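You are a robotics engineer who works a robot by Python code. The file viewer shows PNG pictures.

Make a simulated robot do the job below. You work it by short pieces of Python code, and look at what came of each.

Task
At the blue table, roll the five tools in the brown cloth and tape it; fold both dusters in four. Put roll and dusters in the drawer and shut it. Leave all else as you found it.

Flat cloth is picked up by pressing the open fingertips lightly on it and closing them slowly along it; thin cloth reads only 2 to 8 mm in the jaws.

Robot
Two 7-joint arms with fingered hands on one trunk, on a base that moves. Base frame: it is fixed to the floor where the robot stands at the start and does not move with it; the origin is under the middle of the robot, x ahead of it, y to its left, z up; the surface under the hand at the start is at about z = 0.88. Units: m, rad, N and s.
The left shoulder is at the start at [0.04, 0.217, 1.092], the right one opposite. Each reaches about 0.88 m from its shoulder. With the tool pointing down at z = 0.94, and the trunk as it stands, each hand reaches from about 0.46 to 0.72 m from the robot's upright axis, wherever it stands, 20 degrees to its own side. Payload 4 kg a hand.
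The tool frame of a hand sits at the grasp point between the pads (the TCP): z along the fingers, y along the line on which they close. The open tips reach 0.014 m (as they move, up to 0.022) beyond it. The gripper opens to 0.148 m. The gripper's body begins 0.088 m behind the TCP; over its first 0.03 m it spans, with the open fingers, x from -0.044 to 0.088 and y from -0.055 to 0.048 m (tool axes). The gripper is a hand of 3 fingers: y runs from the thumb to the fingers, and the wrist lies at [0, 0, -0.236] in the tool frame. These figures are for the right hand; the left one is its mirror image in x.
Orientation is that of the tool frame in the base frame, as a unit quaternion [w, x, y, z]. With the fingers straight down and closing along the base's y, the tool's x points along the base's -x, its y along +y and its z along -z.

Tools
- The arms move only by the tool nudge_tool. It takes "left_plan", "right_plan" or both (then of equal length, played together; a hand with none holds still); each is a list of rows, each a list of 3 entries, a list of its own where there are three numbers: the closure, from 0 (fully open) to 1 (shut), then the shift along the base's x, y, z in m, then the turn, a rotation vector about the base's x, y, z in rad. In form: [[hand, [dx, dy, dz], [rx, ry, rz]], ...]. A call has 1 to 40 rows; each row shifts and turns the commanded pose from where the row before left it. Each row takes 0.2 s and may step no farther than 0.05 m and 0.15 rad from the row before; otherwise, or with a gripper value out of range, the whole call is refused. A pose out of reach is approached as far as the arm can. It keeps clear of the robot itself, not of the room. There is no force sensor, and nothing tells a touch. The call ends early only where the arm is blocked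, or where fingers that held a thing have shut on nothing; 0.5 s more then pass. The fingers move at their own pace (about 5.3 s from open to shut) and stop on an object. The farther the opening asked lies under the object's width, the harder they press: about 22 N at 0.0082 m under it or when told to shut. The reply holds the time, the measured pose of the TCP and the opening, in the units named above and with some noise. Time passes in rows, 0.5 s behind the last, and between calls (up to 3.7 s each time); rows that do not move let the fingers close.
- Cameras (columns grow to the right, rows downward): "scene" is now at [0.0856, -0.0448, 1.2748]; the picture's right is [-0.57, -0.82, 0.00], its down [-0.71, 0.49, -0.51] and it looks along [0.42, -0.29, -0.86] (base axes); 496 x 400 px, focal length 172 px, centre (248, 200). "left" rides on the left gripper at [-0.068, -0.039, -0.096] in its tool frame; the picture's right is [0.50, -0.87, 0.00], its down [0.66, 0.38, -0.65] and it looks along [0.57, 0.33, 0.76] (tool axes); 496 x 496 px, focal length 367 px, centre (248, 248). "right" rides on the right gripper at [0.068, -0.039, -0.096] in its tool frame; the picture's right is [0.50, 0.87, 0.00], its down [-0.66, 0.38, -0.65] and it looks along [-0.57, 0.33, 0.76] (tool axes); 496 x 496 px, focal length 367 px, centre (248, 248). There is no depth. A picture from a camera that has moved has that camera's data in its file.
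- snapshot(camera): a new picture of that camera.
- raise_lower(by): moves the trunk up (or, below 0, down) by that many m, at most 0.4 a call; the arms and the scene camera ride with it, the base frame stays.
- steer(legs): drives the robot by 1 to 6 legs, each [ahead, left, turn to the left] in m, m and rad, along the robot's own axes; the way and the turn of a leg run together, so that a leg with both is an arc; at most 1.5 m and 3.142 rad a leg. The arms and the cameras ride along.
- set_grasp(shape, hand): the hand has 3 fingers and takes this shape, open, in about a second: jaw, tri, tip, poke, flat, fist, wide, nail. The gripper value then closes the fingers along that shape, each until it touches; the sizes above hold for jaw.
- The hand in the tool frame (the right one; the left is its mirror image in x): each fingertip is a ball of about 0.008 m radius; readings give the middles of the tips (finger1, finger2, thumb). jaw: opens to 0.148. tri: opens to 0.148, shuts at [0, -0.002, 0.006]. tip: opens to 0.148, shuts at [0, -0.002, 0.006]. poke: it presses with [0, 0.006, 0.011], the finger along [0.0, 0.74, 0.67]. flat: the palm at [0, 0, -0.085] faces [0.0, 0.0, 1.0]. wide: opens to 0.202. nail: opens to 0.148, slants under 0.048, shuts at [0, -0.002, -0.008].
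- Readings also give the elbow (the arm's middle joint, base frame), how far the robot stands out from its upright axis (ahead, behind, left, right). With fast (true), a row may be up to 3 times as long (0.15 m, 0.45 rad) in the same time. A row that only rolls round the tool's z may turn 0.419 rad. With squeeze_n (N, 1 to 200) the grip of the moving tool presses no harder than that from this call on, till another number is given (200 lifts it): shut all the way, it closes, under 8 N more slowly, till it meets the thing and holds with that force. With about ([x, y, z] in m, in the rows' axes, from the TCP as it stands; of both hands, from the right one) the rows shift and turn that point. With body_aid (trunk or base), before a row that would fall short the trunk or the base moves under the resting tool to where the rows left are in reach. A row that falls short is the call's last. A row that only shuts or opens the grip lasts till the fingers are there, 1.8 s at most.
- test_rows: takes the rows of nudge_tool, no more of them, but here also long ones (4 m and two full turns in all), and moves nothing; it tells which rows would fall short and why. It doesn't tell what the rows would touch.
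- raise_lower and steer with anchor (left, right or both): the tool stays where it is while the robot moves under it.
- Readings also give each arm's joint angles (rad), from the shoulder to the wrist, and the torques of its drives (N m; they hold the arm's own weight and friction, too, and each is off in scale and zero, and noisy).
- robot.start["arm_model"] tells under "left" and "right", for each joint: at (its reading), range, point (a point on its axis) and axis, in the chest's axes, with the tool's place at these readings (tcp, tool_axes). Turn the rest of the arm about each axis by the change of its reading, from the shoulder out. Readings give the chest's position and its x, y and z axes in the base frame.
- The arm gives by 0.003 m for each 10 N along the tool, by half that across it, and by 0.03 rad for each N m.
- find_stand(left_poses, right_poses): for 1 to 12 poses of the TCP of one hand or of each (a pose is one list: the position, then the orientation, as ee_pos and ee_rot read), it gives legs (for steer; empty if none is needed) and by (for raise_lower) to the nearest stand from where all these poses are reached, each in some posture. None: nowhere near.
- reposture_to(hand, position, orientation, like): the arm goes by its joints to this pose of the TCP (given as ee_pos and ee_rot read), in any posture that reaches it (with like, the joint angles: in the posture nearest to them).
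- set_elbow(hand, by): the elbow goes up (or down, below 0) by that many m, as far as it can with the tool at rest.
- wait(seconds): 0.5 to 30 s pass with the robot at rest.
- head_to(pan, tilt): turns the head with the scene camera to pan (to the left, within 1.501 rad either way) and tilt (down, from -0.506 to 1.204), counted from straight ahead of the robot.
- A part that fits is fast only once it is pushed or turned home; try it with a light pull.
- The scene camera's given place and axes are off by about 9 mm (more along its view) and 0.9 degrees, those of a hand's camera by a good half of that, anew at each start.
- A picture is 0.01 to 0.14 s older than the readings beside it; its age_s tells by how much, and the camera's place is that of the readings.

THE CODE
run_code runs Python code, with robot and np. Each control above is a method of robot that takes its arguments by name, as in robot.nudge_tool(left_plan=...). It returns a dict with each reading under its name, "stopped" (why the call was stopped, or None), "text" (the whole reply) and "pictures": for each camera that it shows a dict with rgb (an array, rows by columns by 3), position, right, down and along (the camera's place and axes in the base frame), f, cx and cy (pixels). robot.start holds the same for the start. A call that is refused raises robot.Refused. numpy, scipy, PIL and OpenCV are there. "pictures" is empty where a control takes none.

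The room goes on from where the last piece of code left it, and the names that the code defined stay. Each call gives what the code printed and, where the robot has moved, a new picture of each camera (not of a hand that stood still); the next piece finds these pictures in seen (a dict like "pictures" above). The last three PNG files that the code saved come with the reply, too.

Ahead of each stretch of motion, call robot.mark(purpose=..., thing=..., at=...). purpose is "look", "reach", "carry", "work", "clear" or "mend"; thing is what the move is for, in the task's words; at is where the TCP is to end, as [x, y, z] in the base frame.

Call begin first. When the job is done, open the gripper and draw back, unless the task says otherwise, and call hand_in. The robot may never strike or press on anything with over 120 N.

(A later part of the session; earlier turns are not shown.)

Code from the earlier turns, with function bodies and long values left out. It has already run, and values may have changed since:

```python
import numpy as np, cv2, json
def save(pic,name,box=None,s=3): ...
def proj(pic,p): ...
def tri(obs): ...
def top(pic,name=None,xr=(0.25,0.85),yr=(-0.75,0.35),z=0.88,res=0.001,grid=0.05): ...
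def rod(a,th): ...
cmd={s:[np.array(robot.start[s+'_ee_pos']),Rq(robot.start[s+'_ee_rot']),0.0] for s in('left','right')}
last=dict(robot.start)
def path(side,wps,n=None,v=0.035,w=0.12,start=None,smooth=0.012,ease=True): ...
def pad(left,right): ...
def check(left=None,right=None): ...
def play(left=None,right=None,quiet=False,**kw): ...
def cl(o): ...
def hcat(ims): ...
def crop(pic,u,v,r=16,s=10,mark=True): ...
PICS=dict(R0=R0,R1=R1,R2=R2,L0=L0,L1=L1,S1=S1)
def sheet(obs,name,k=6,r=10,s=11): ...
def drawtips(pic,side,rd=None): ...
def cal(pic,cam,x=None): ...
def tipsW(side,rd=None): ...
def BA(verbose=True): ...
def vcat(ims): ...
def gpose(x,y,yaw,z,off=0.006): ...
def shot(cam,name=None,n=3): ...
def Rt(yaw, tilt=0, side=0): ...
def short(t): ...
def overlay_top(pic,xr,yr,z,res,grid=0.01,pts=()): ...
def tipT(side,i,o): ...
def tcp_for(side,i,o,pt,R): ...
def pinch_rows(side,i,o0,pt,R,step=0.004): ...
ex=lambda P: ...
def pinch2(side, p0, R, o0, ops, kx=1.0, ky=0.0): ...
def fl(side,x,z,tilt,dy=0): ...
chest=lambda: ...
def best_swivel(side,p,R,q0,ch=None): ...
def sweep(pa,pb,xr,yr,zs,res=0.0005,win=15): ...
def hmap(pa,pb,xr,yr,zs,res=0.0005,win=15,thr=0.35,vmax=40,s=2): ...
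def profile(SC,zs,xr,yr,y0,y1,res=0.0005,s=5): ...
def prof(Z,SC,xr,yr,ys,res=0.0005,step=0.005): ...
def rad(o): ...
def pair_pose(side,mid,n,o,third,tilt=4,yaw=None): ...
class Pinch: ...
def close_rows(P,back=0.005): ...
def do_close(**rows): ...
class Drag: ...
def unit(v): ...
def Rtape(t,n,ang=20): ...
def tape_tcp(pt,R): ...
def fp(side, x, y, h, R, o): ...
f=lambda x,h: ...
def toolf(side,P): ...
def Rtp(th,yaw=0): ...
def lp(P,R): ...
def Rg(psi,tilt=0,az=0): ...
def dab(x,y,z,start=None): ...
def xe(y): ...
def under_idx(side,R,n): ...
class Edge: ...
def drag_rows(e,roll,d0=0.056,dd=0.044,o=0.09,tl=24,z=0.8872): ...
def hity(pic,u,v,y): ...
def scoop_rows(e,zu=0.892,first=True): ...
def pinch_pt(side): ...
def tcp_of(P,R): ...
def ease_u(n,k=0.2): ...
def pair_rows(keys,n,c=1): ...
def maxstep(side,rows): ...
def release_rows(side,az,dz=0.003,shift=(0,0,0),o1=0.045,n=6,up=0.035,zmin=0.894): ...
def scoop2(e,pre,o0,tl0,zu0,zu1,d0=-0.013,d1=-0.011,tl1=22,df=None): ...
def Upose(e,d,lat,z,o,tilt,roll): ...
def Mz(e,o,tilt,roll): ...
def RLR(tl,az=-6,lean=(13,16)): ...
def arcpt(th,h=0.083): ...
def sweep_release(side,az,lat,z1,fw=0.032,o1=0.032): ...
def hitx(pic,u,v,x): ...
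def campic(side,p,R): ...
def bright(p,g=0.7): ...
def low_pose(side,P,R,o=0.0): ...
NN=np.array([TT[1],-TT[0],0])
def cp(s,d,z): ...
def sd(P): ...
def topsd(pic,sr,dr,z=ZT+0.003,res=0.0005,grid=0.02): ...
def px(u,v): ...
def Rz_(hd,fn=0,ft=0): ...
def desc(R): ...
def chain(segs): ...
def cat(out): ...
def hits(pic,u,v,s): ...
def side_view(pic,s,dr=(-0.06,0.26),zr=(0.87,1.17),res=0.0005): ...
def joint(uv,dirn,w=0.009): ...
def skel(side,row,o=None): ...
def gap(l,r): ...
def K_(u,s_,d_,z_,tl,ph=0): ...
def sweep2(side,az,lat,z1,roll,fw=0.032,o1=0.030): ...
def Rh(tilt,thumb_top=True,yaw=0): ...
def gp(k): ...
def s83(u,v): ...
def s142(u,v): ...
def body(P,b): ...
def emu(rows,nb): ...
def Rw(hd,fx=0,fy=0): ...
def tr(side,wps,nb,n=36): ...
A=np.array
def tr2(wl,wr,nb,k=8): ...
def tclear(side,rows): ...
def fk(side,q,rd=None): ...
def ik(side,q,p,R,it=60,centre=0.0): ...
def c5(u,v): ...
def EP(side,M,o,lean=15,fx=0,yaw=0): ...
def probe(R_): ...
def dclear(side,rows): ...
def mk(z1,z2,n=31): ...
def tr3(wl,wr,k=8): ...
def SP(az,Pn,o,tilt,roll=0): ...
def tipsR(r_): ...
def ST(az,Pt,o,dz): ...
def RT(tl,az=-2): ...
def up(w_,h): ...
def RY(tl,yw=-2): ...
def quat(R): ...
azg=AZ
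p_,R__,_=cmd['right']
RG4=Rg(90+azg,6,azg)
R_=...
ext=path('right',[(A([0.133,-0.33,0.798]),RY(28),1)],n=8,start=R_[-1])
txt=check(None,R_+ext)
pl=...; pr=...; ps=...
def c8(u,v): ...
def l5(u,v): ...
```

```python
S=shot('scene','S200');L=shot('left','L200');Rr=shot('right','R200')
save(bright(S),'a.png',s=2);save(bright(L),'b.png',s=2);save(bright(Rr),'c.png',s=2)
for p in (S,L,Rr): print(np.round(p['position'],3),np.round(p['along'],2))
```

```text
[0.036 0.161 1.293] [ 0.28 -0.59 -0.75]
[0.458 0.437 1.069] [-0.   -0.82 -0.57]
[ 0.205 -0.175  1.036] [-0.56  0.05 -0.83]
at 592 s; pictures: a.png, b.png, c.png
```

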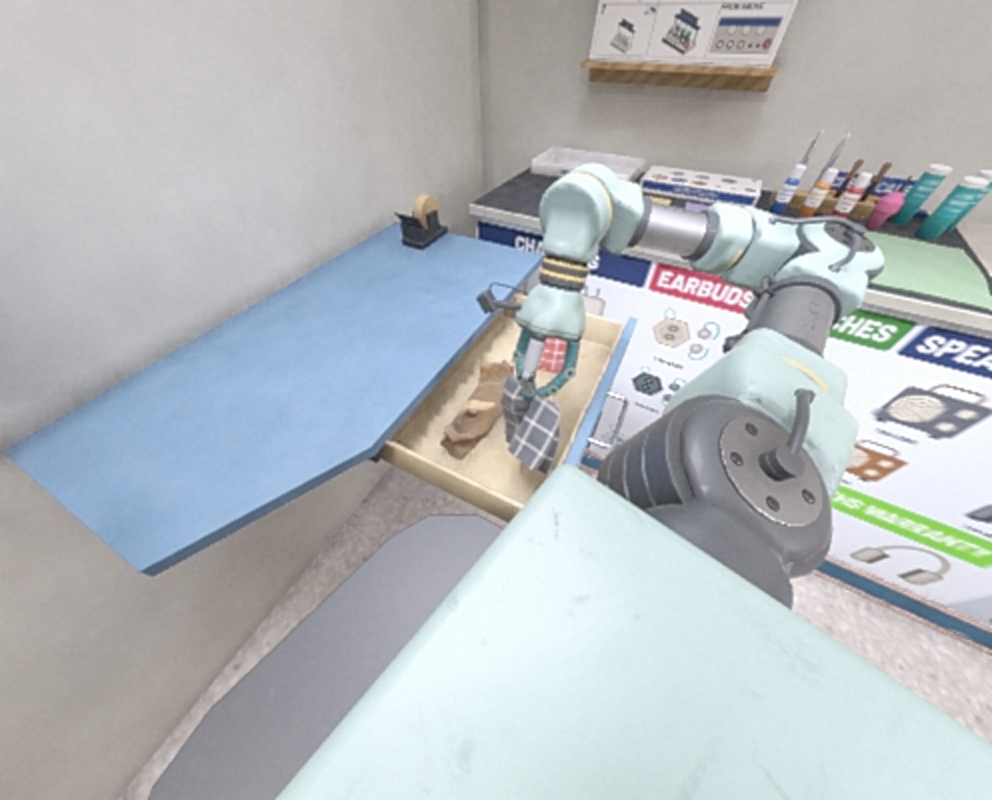

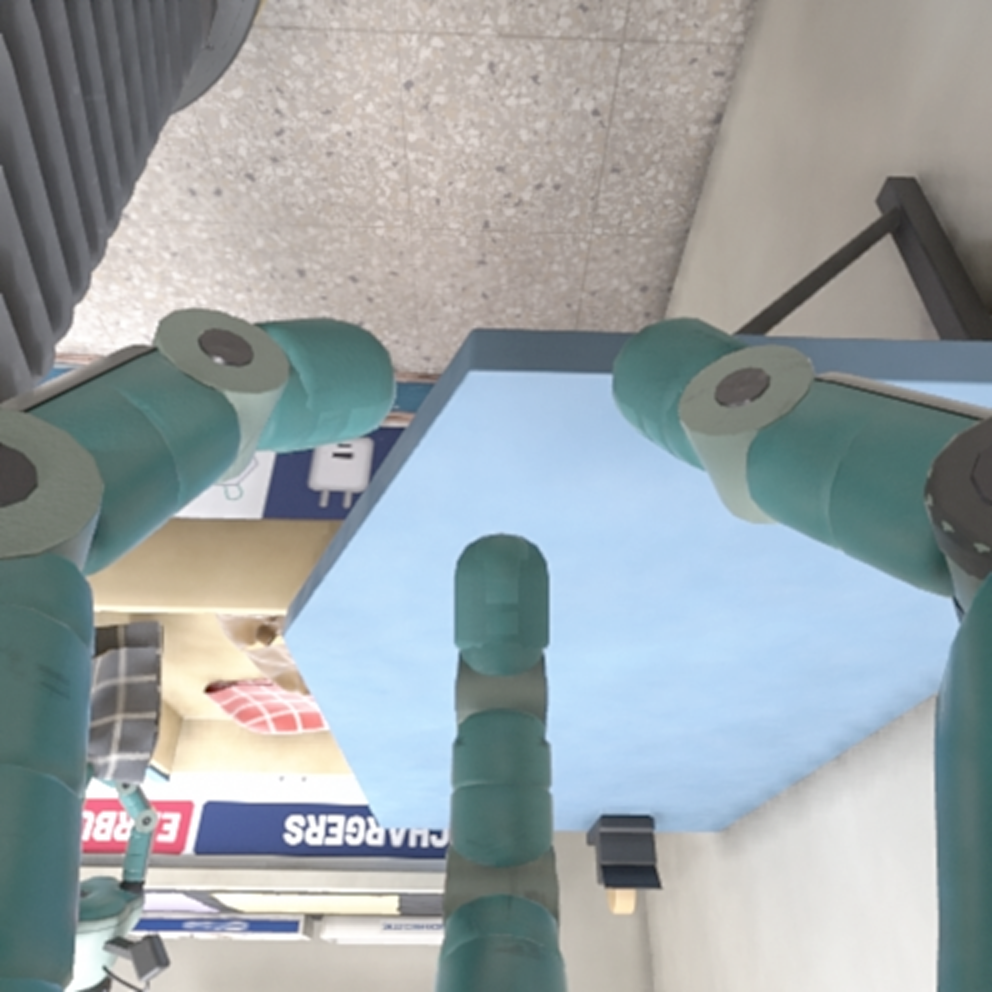

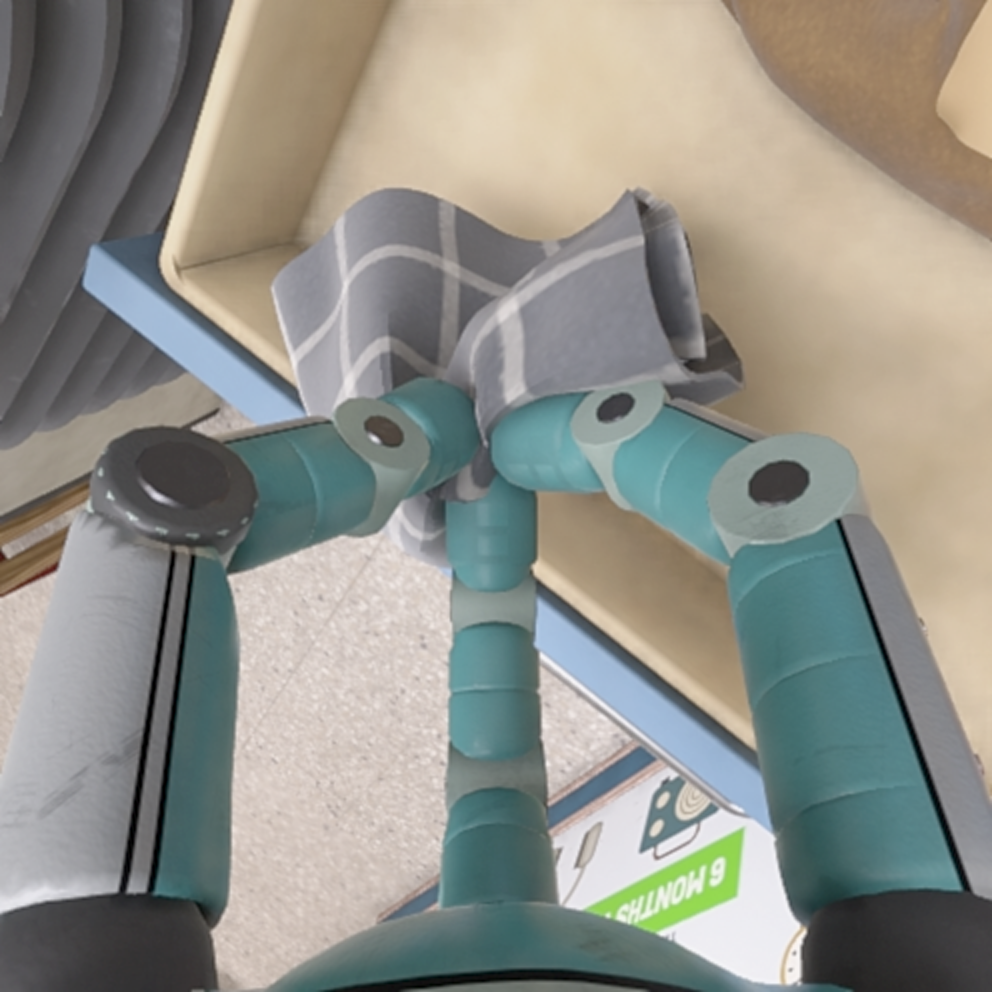

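```python
rows=path('right',[((0.166,-0.165,0.905),RY(26,8),1),((0.163,-0.172,0.889),RY(26,8),1),((0.133,-0.215,0.872),RY(26,2),1),((0.128,-0.245,0.858),RY(26,-2),1)],v=0.012,w=0.06,smooth=0.008)
print(len(rows),check(right=rows),dclear('right',rows),tclear('right',rows) if 'tclear' in globals() else '')
```

```text
16 every row is in reach
right fingertips at the last pose, as now bent (base frame): [[0.134, -0.247, 0.855], [0.119, -0.246, 0.854], [0.127, -0.232, 0.86]] 0.0313 0.1009
at 592 s; pictures: scene
```

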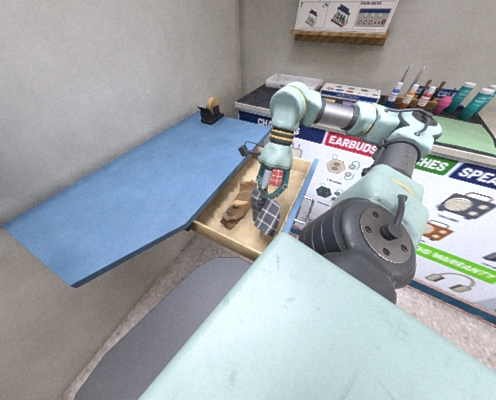

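```python
robot.mark(purpose='carry',thing='grey duster',at=[0.133,-0.33,0.798])
r=play(None,rows)
S=shot('scene','S201');L=shot('left','L201');Rr=shot('right','R201')
save(bright(S),'a.png',box=(200,130,330,270),s=6);save(bright(Rr),'c.png',s=2)
```

```text
t=595.3 stopped: None | base [-0.0216, 0.2417, -0.272] chest [-0.0181, 0.2397, 1.0924]
  left [0.4588 0.3412 0.9997] err mm [-1.2  1.2 -0.3] rot [-0.2  0.  -0.1] open 0.0392 q [ 1.72  0.97 -1.3   2.   -1.92  1.99  1.23]
     tips [[0.4352, 0.3535, 0.9895], [0.4591, 0.3127, 1.0015], [0.483, 0.3535, 0.9905]] tau [17.79, -1.86, 3.99, -2.07, 0.06, -0.13, 0.0]
  right [ 0.127  -0.2448  0.8583] err mm [-1.   0.2  0.3] rot [-0.2  0.1  0.1] open 0.0162 q [ 1.87  1.72 -1.9   2.01 -1.76  1.86 -2.1 ]
     tips [[0.1342, -0.2466, 0.8554], [0.1195, -0.2455, 0.8542], [0.1272, -0.2322, 0.86]] tau [4.57, -3.98, 7.57, 0.28, 0.79, 0.2, 0.0]
at 595 s; pictures: scene, right, a.png, c.png
```

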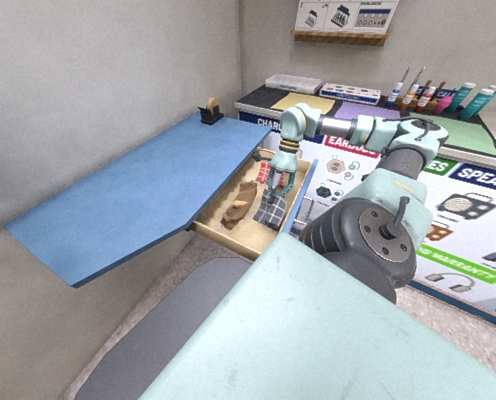

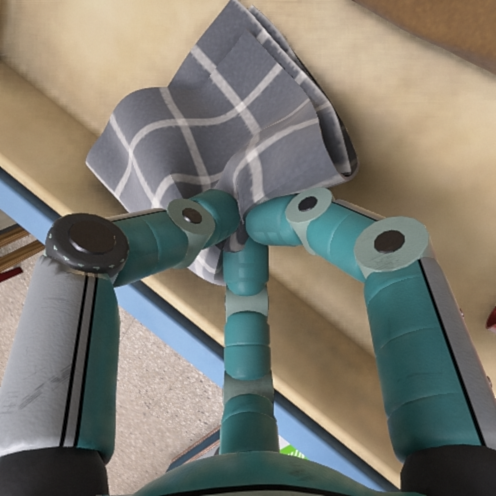

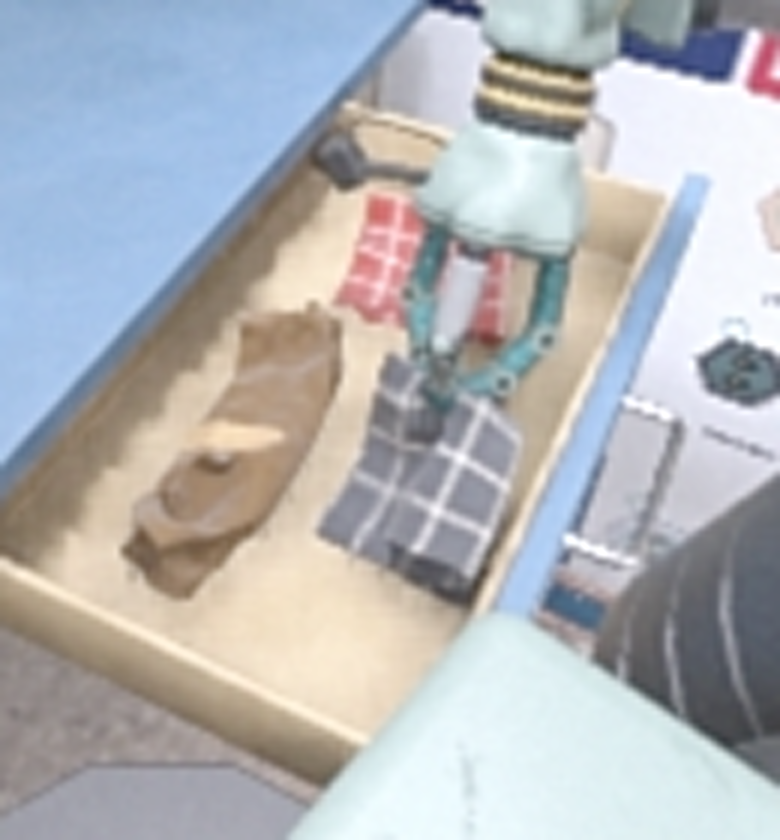

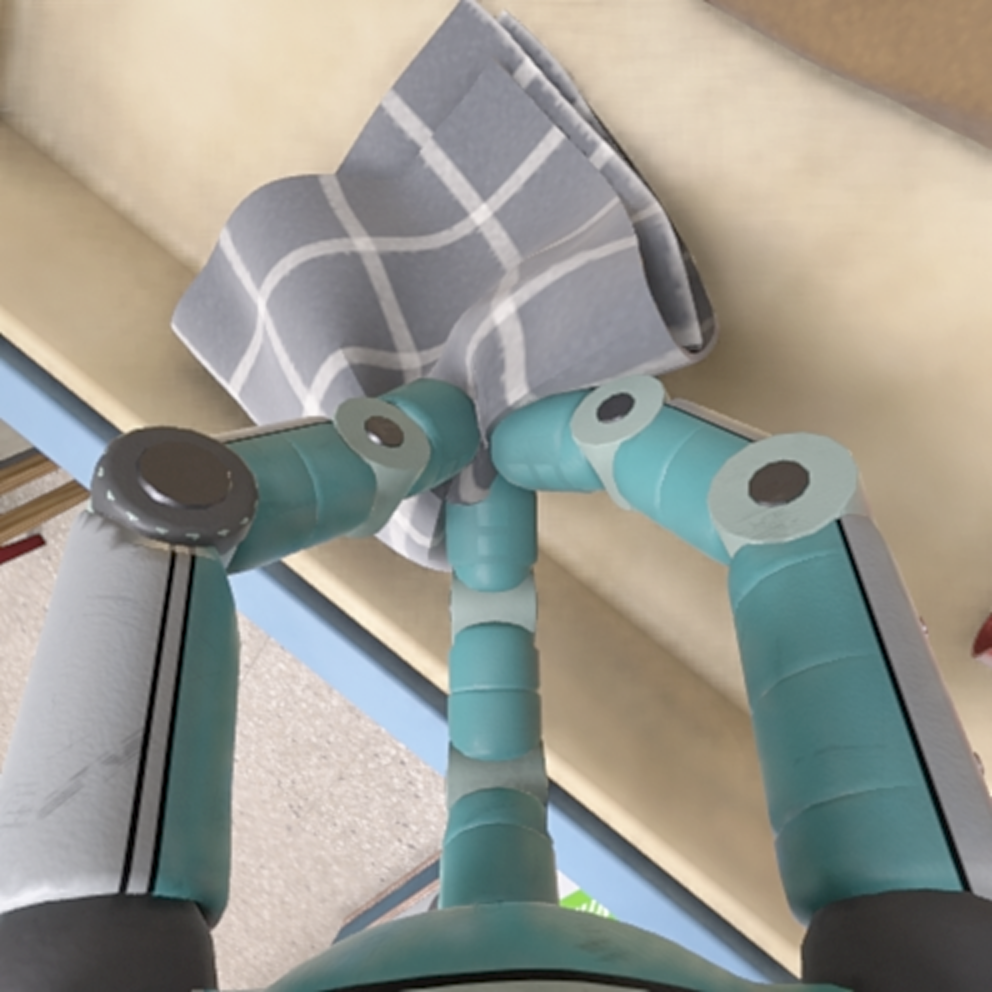

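```python
rows=path('right',[((0.138,-0.275,0.835),RY(27,-2),1),((0.141,-0.298,0.812),RY(28,-2),1)],v=0.012,w=0.06,smooth=0.008)
t=check(right=rows);print(len(rows),t,dclear('right',rows),tclear('right',rows))
if t.startswith('every'):
    r=play(None,rows)
    S=shot('scene','S202');Rr=shot('right','R202')
    save(bright(S),'a.png',box=(200,130,330,270),s=6);save(bright(Rr),'c.png',s=2)
```

```text
9 every row is in reach
right fingertips at the last pose, as now bent (base frame): [[0.147, -0.3, 0.809], [0.132, -0.299, 0.808], [0.141, -0.285, 0.814]] 0.0208 0.0765
t=597.5 stopped: None | base [-0.0216, 0.2417, -0.273] chest [-0.018, 0.2395, 1.0924]
  left [0.4587 0.341  0.9998] err mm [-1.3  1.  -0.2] rot [-0.1 -0.  -0. ] open 0.0392 q [ 1.72  0.97 -1.3   2.   -1.92  1.99  1.23]
     tips [[0.4351, 0.3533, 0.9896], [0.459, 0.3125, 1.0015], [0.4829, 0.3534, 0.9907]] tau [17.34, -1.45, 4.25, -2.43, 0.08, -0.1, -0.04]
  right [ 0.1401 -0.298   0.8123] err mm [-0.9  0.   0.3] rot [-0.5 -0.1 -0. ] open 0.0162 q [ 1.78  1.63 -1.99  1.74 -1.67  1.73 -2.31]
     tips [[0.1473, -0.2997, 0.8094], [0.1326, -0.2985, 0.8082], [0.1403, -0.2854, 0.8143]] tau [5.67, -2.59, 7.55, 0.07, 0.59, 0.24, -0.02]
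at 597 s; pictures: scene, right, a.png, c.png
```

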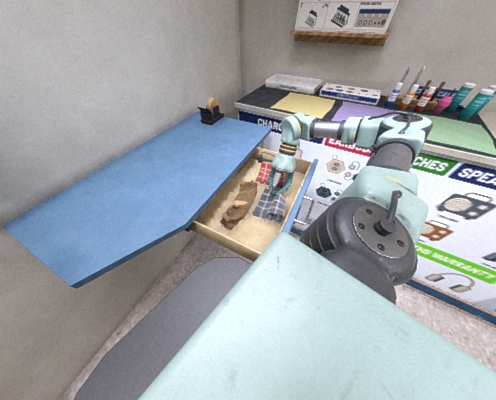

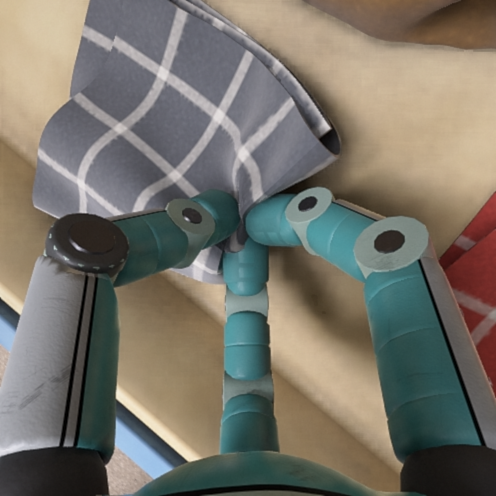

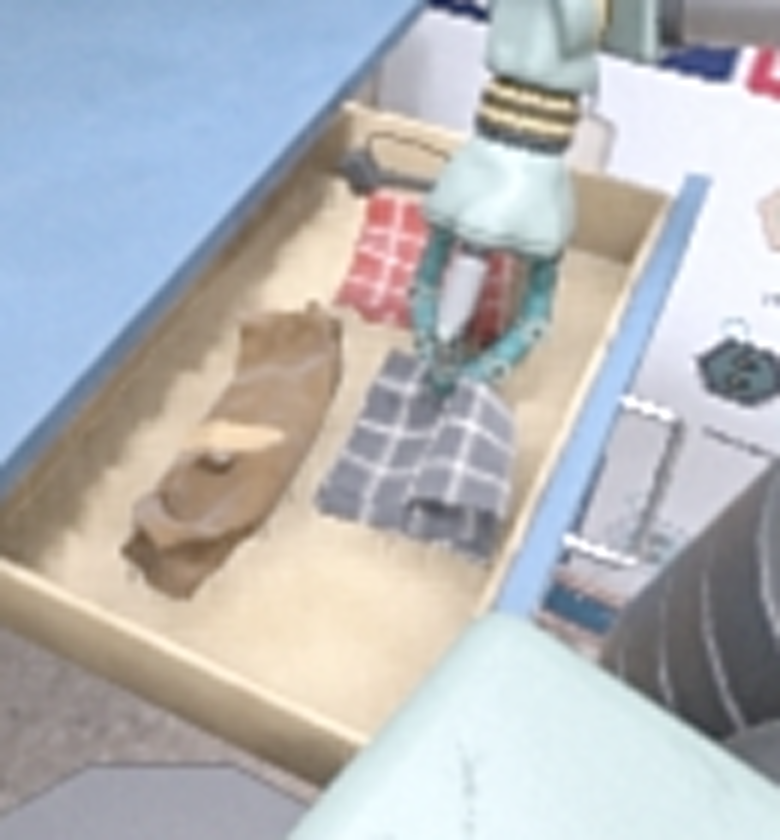

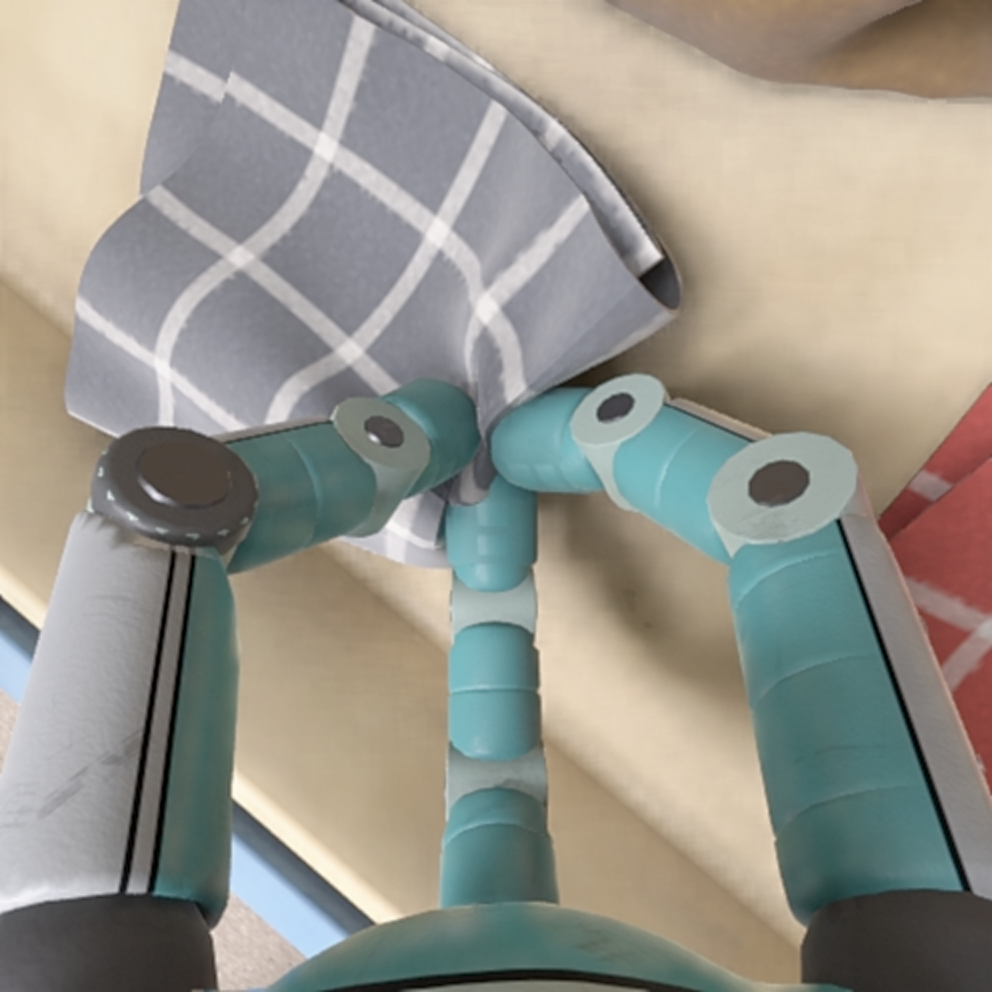

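```python
rows=path('right',[((0.141,-0.316,0.7985),RY(28,-2),1)],v=0.009,w=0.06)
e=rows[-1]; tp=A(tipsR(e)); print(tp)
Pn=(tp[0]+tp[1])/2
rel1=SP(88,Pn+A([0,-0.016,0.0]),0.035,26); print(rel1[0],tipsR(rel1))
rr=[]
for k in range(1,6):
    o=0.006+(0.035-0.006)*k/5
    rr.append(SP(88,Pn+A([0,-0.016*k/5,0.0]),o,28-2*k/5))
rr+=[rr[-1]]*2
up=path('right',[(rr[-1][0]+A([0,-0.003,0.03]),None,None),((0.135,-0.30,0.90),RY(20,-2),None)],start=rr[-1],v=0.02)
t=check(right=rows+rr+up);print(len(rows),t,dclear('right',rows+rr+up),tclear('right',rows+rr+up))
if t.startswith('every'):
    r=play(None,rows,quiet=True)
    robot.mark(purpose='clear',thing='grey duster',at=[0.135,-0.30,0.90])
    r=play(None,rr+up)
    S=shot('scene','S203');Rr=shot('right','R203')
    save(bright(S),'a.png',box=(200,130,330,270),s=6);save(bright(Rr),'c.png',s=2)
```

```text
[[ 0.1479 -0.317   0.7913]
 [ 0.1341 -0.3165  0.7913]
 [ 0.1413 -0.3061  0.797 ]]
[ 0.1413 -0.3239  0.8023] [[0.1631, -0.3335, 0.7913], [0.1189, -0.332, 0.7913], [0.1422, -0.2984, 0.8081]]
5 every row is in reach
right fingertips at the last pose, as now bent (base frame): [[0.141, -0.302, 0.897], [0.126, -0.301, 0.896], [0.134, -0.287, 0.9]] 0.0073 0.0701
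t=602.4 stopped: None | base [-0.0216, 0.2417, -0.273] chest [-0.0181, 0.2396, 1.0924]
  left [0.4588 0.341  0.9997] err mm [-1.2  1.  -0.3] rot [-0.2  0.  -0.1] open 0.0392 q [ 1.72  0.97 -1.3   2.   -1.92  1.99  1.23]
     tips [[0.4352, 0.3533, 0.9895], [0.4591, 0.3125, 1.0015], [0.483, 0.3533, 0.9905]] tau [16.93, -1.73, 4.52, -2.25, 0.1, -0.08, 0.05]
  right [ 0.1338 -0.2999  0.9003] err mm [-1.2  0.1  0.3] rot [-0.4  0.  -0.2] open 0.0346 q [ 1.84  1.68 -1.71  1.88 -1.94  2.11 -2.27]
     tips [[0.1557, -0.3104, 0.8902], [0.1119, -0.3081, 0.8901], [0.1347, -0.2734, 0.9038]] tau [6.09, -3.63, 7.94, 0.59, 0.61, 0.26, 0.05]
at 602 s; pictures: scene, right, a.png, c.png
```

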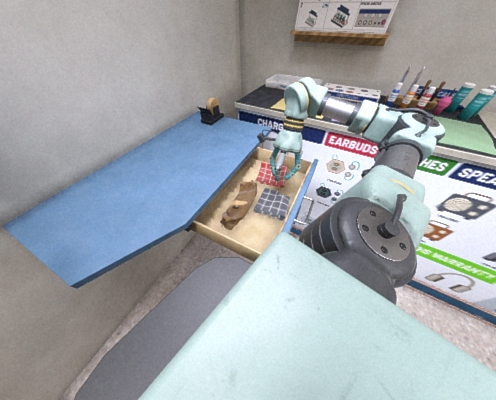

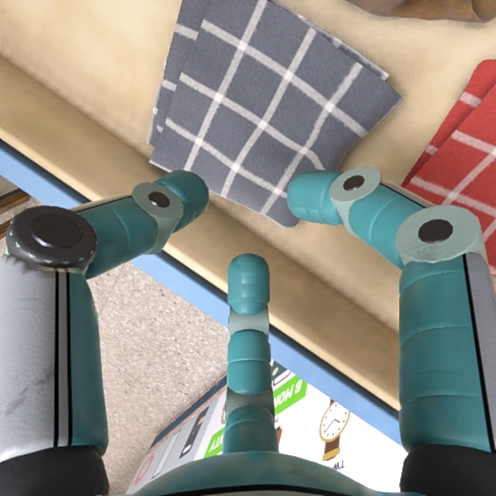

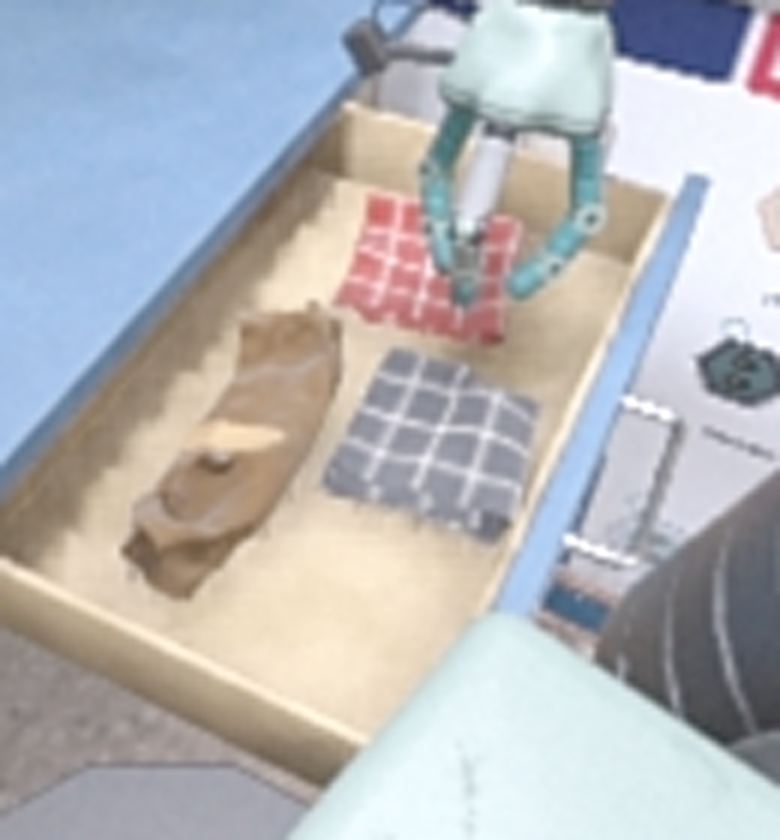

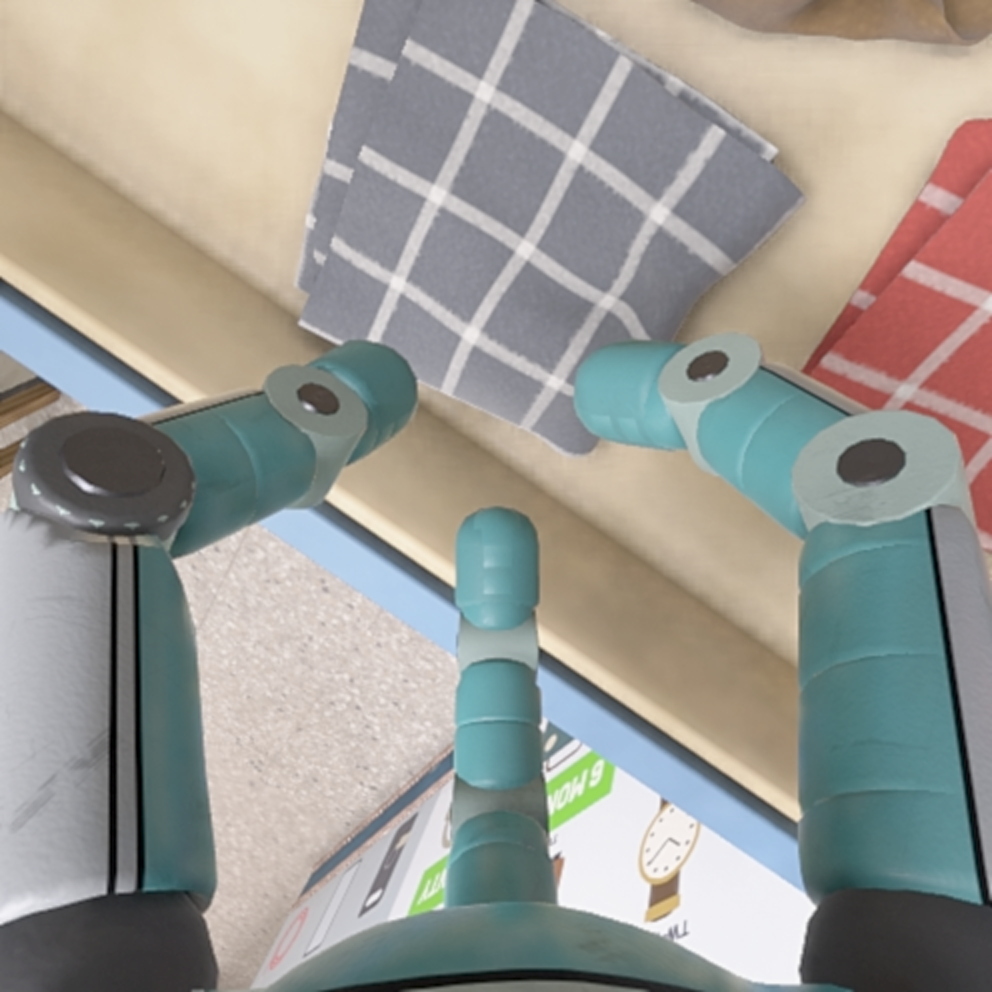

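```python
S=shot('scene','S204',n=8);L=shot('left','L204',n=6)
a=top(Rr,None,(0.03,0.36),(-0.53,-0.03),z=0.785,res=0.0006)
b=top(S,None,(0.03,0.36),(-0.53,-0.03),z=0.785,res=0.0006)
save(bright(np.vstack([a,b])),'a.png',s=1)
save(bright(L),'b.png',box=(30,280,200,400),s=6)
save(bright(S),'c.png',box=(215,150,305,240),s=10)
```

```text
at 602 s; pictures: a.png, b.png, c.png
```

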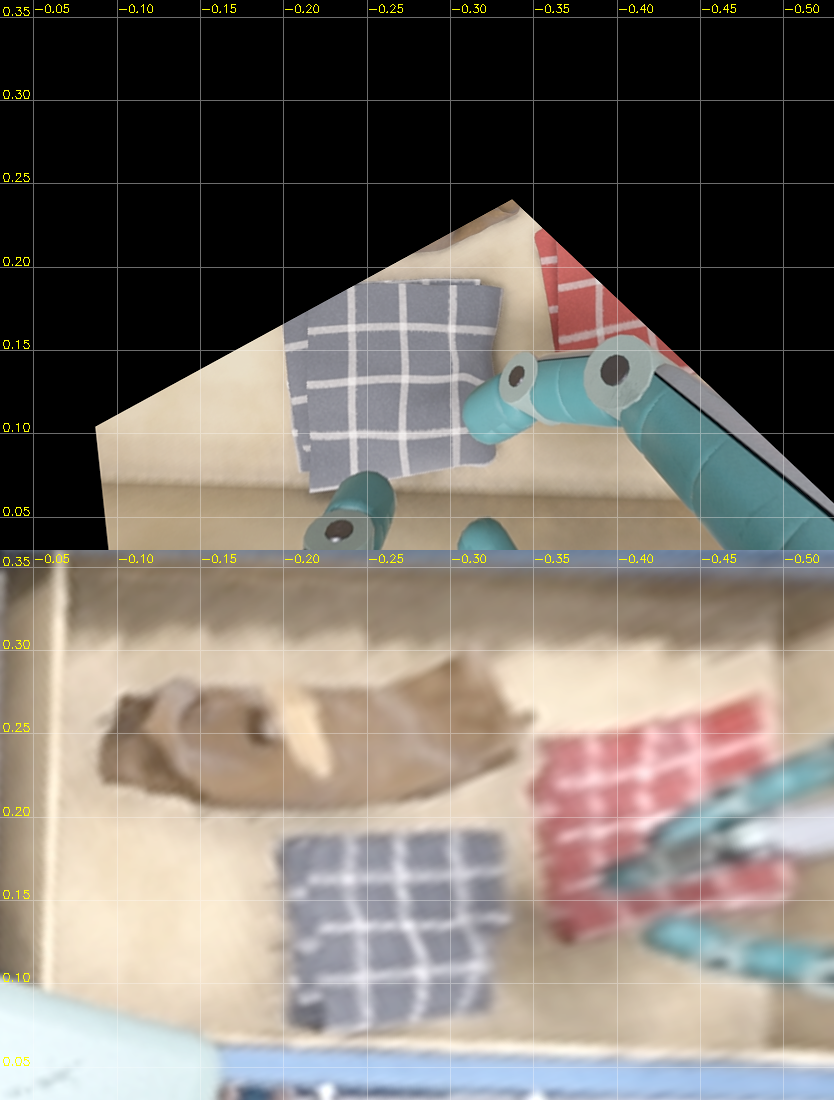

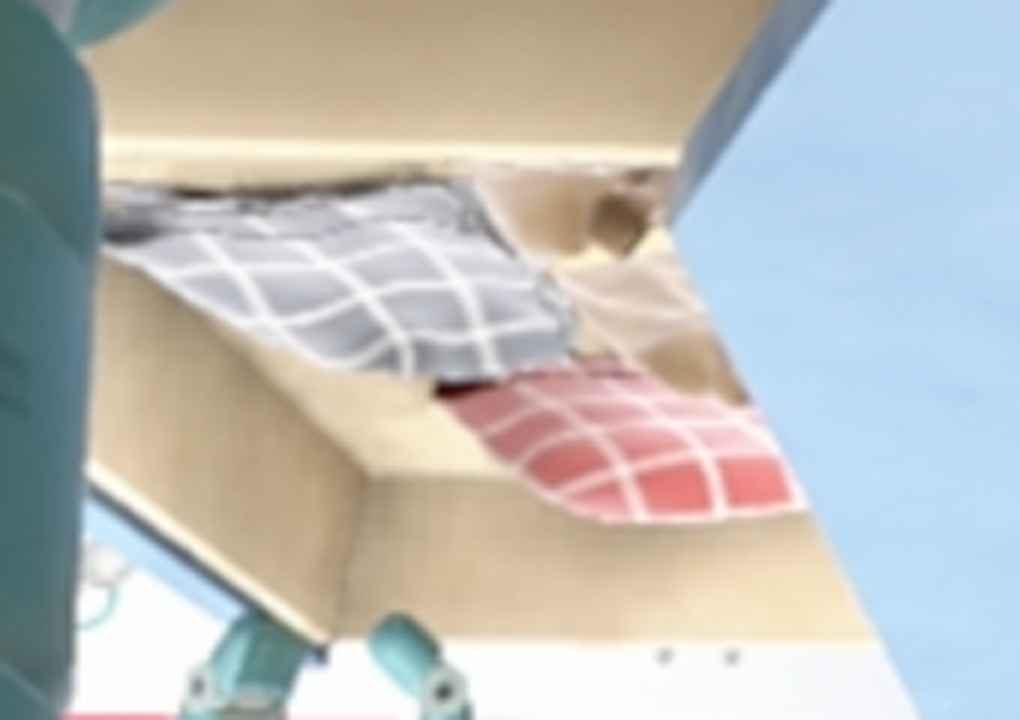

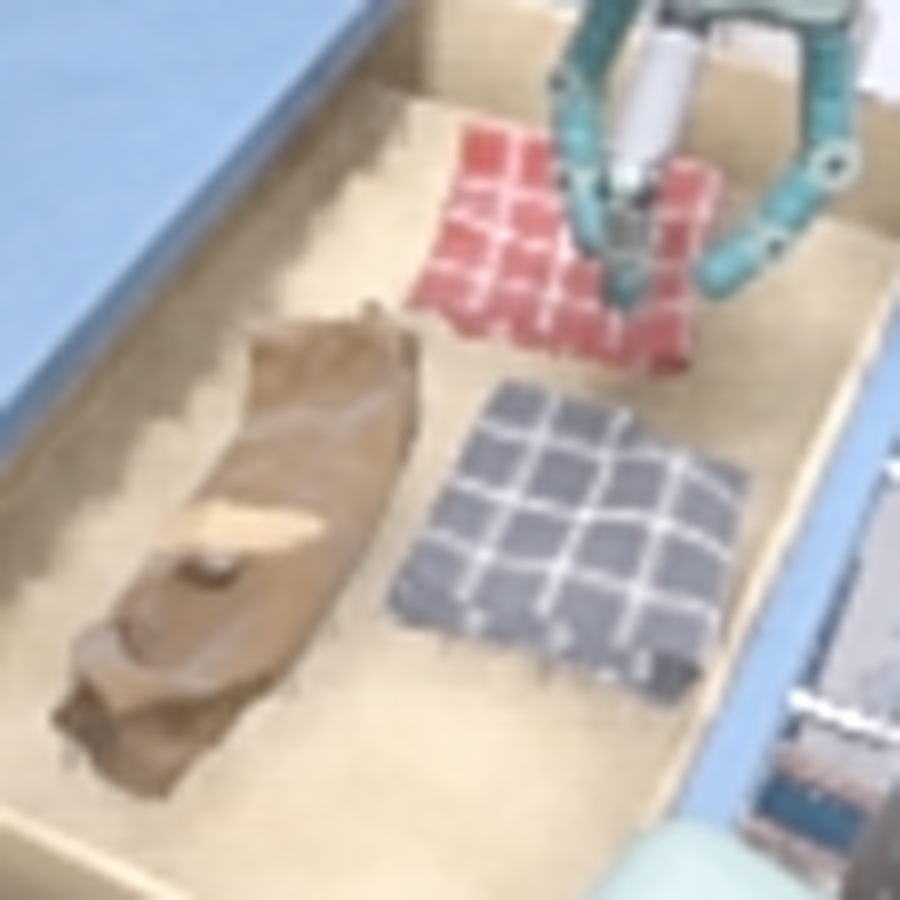

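```python
ks=list(PICS.keys()); print(ks[-70:])
for k in ks[-70:]:
    if k[0]=='R': print(k,np.round(PICS[k]['position'],3),np.round(PICS[k]['along'],2))
```

```text
['L140', 'R140', 'S140', 'L141', 'R141', 'S141', 'S142', 'R143', 'S143', 'S144', 'R145', 'R146', 'S146', 'R147', 'S147', 'R148', 'S148', 'L149', 'R149', 'S149', 'L150', 'R150', 'S150', 'L151', 'R151', 'S151', 'L152', 'R152', 'S152', 'L153', 'R153', 'S153', 'R154', 'S154', 'R155', 'S155', 'R156', 'S156', 'L156', 'R157', 'S157', 'R158', 'S158', 'R159', 'S159', 'R160', 'L160', 'S160', 'R161', 'L161', 'R162', 'L162', 'R163', 'L163', 'S163', 'R164', 'L164', 'S164', 'S200', 'L200', 'R200', 'S201', 'L201', 'R201', 'S202', 'R202', 'S203', 'R203', 'S204', 'L204']
R140 [ 0.467 -0.043  0.994] [ 0.6   0.54 -0.59]
R141 [ 0.483 -0.086  1.024] [ 0.72  0.53 -0.45]
R143 [ 0.141 -0.204  0.848] [ 0.81 -0.59 -0.07]
R145 [ 0.178 -0.221  0.823] [ 0.88 -0.45 -0.13]
R146 [ 0.007 -0.217  0.822] [ 0.89 -0.45 -0.13]
R147 [-0.097 -0.214  0.822] [ 0.89 -0.45 -0.13]
R148 [-0.106 -0.214  0.822] [ 0.89 -0.44 -0.13]
R149 [ 0.458 -0.359  1.03 ] [-0.    0.83 -0.56]
R150 [ 0.451 -0.372  0.968] [ 0.05  0.85 -0.53]
R151 [ 0.441 -0.368  1.014] [ 0.07  0.83 -0.55]
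R152 [ 0.234 -0.398  0.911] [ 0.04  0.8  -0.6 ]
R153 [ 0.226 -0.42   0.996] [ 0.04  0.8  -0.6 ]
R154 [ 0.421 -0.467  1.036] [-0.17  0.58 -0.79]
R155 [ 0.436 -0.462  0.996] [-0.18  0.59 -0.79]
R156 [ 0.457 -0.467  1.113] [-0.24  0.58 -0.78]
R157 [ 0.137 -0.495  0.902] [ 0.05  0.57 -0.82]
R158 [ 0.202 -0.482  1.093] [-0.03  0.68 -0.73]
R159 [ 0.202 -0.482  1.093] [-0.03  0.68 -0.73]
R160 [0.467 0.028 1.104] [ 0.04  0.61 -0.8 ]
R161 [0.495 0.01  0.996] [ 0.05  0.61 -0.79]
R162 [0.509 0.002 0.993] [ 0.01  0.63 -0.78]
R163 [0.51  0.002 1.036] [ 0.04  0.62 -0.79]
R164 [ 0.202 -0.174  1.029] [-0.57  0.05 -0.82]
R200 [ 0.202 -0.174  1.029] [-0.57  0.05 -0.82]
R201 [ 0.195 -0.254  0.962] [-0.57  0.05 -0.82]
R202 [ 0.208 -0.311  0.916] [-0.56  0.08 -0.82]
R203 [ 0.202 -0.298  1.004] [-0.57 -0.03 -0.82]
at 602 s; pictures: none, as the robot has not moved
```

```python
save(hcat([bright(PICS[k]) for k in ('R156','R157')]),'a.png',s=2)
save(hcat([bright(PICS[k]) for k in ('R158','R153')]),'b.png',s=2)
a=top(gp('R158'),None,(0.08,0.32),(-0.53,-0.25),z=0.785,res=0.0003)
save(bright(a),'c.png',s=1)
```

```text
at 602 s; pictures: a.png, b.png, c.png
```

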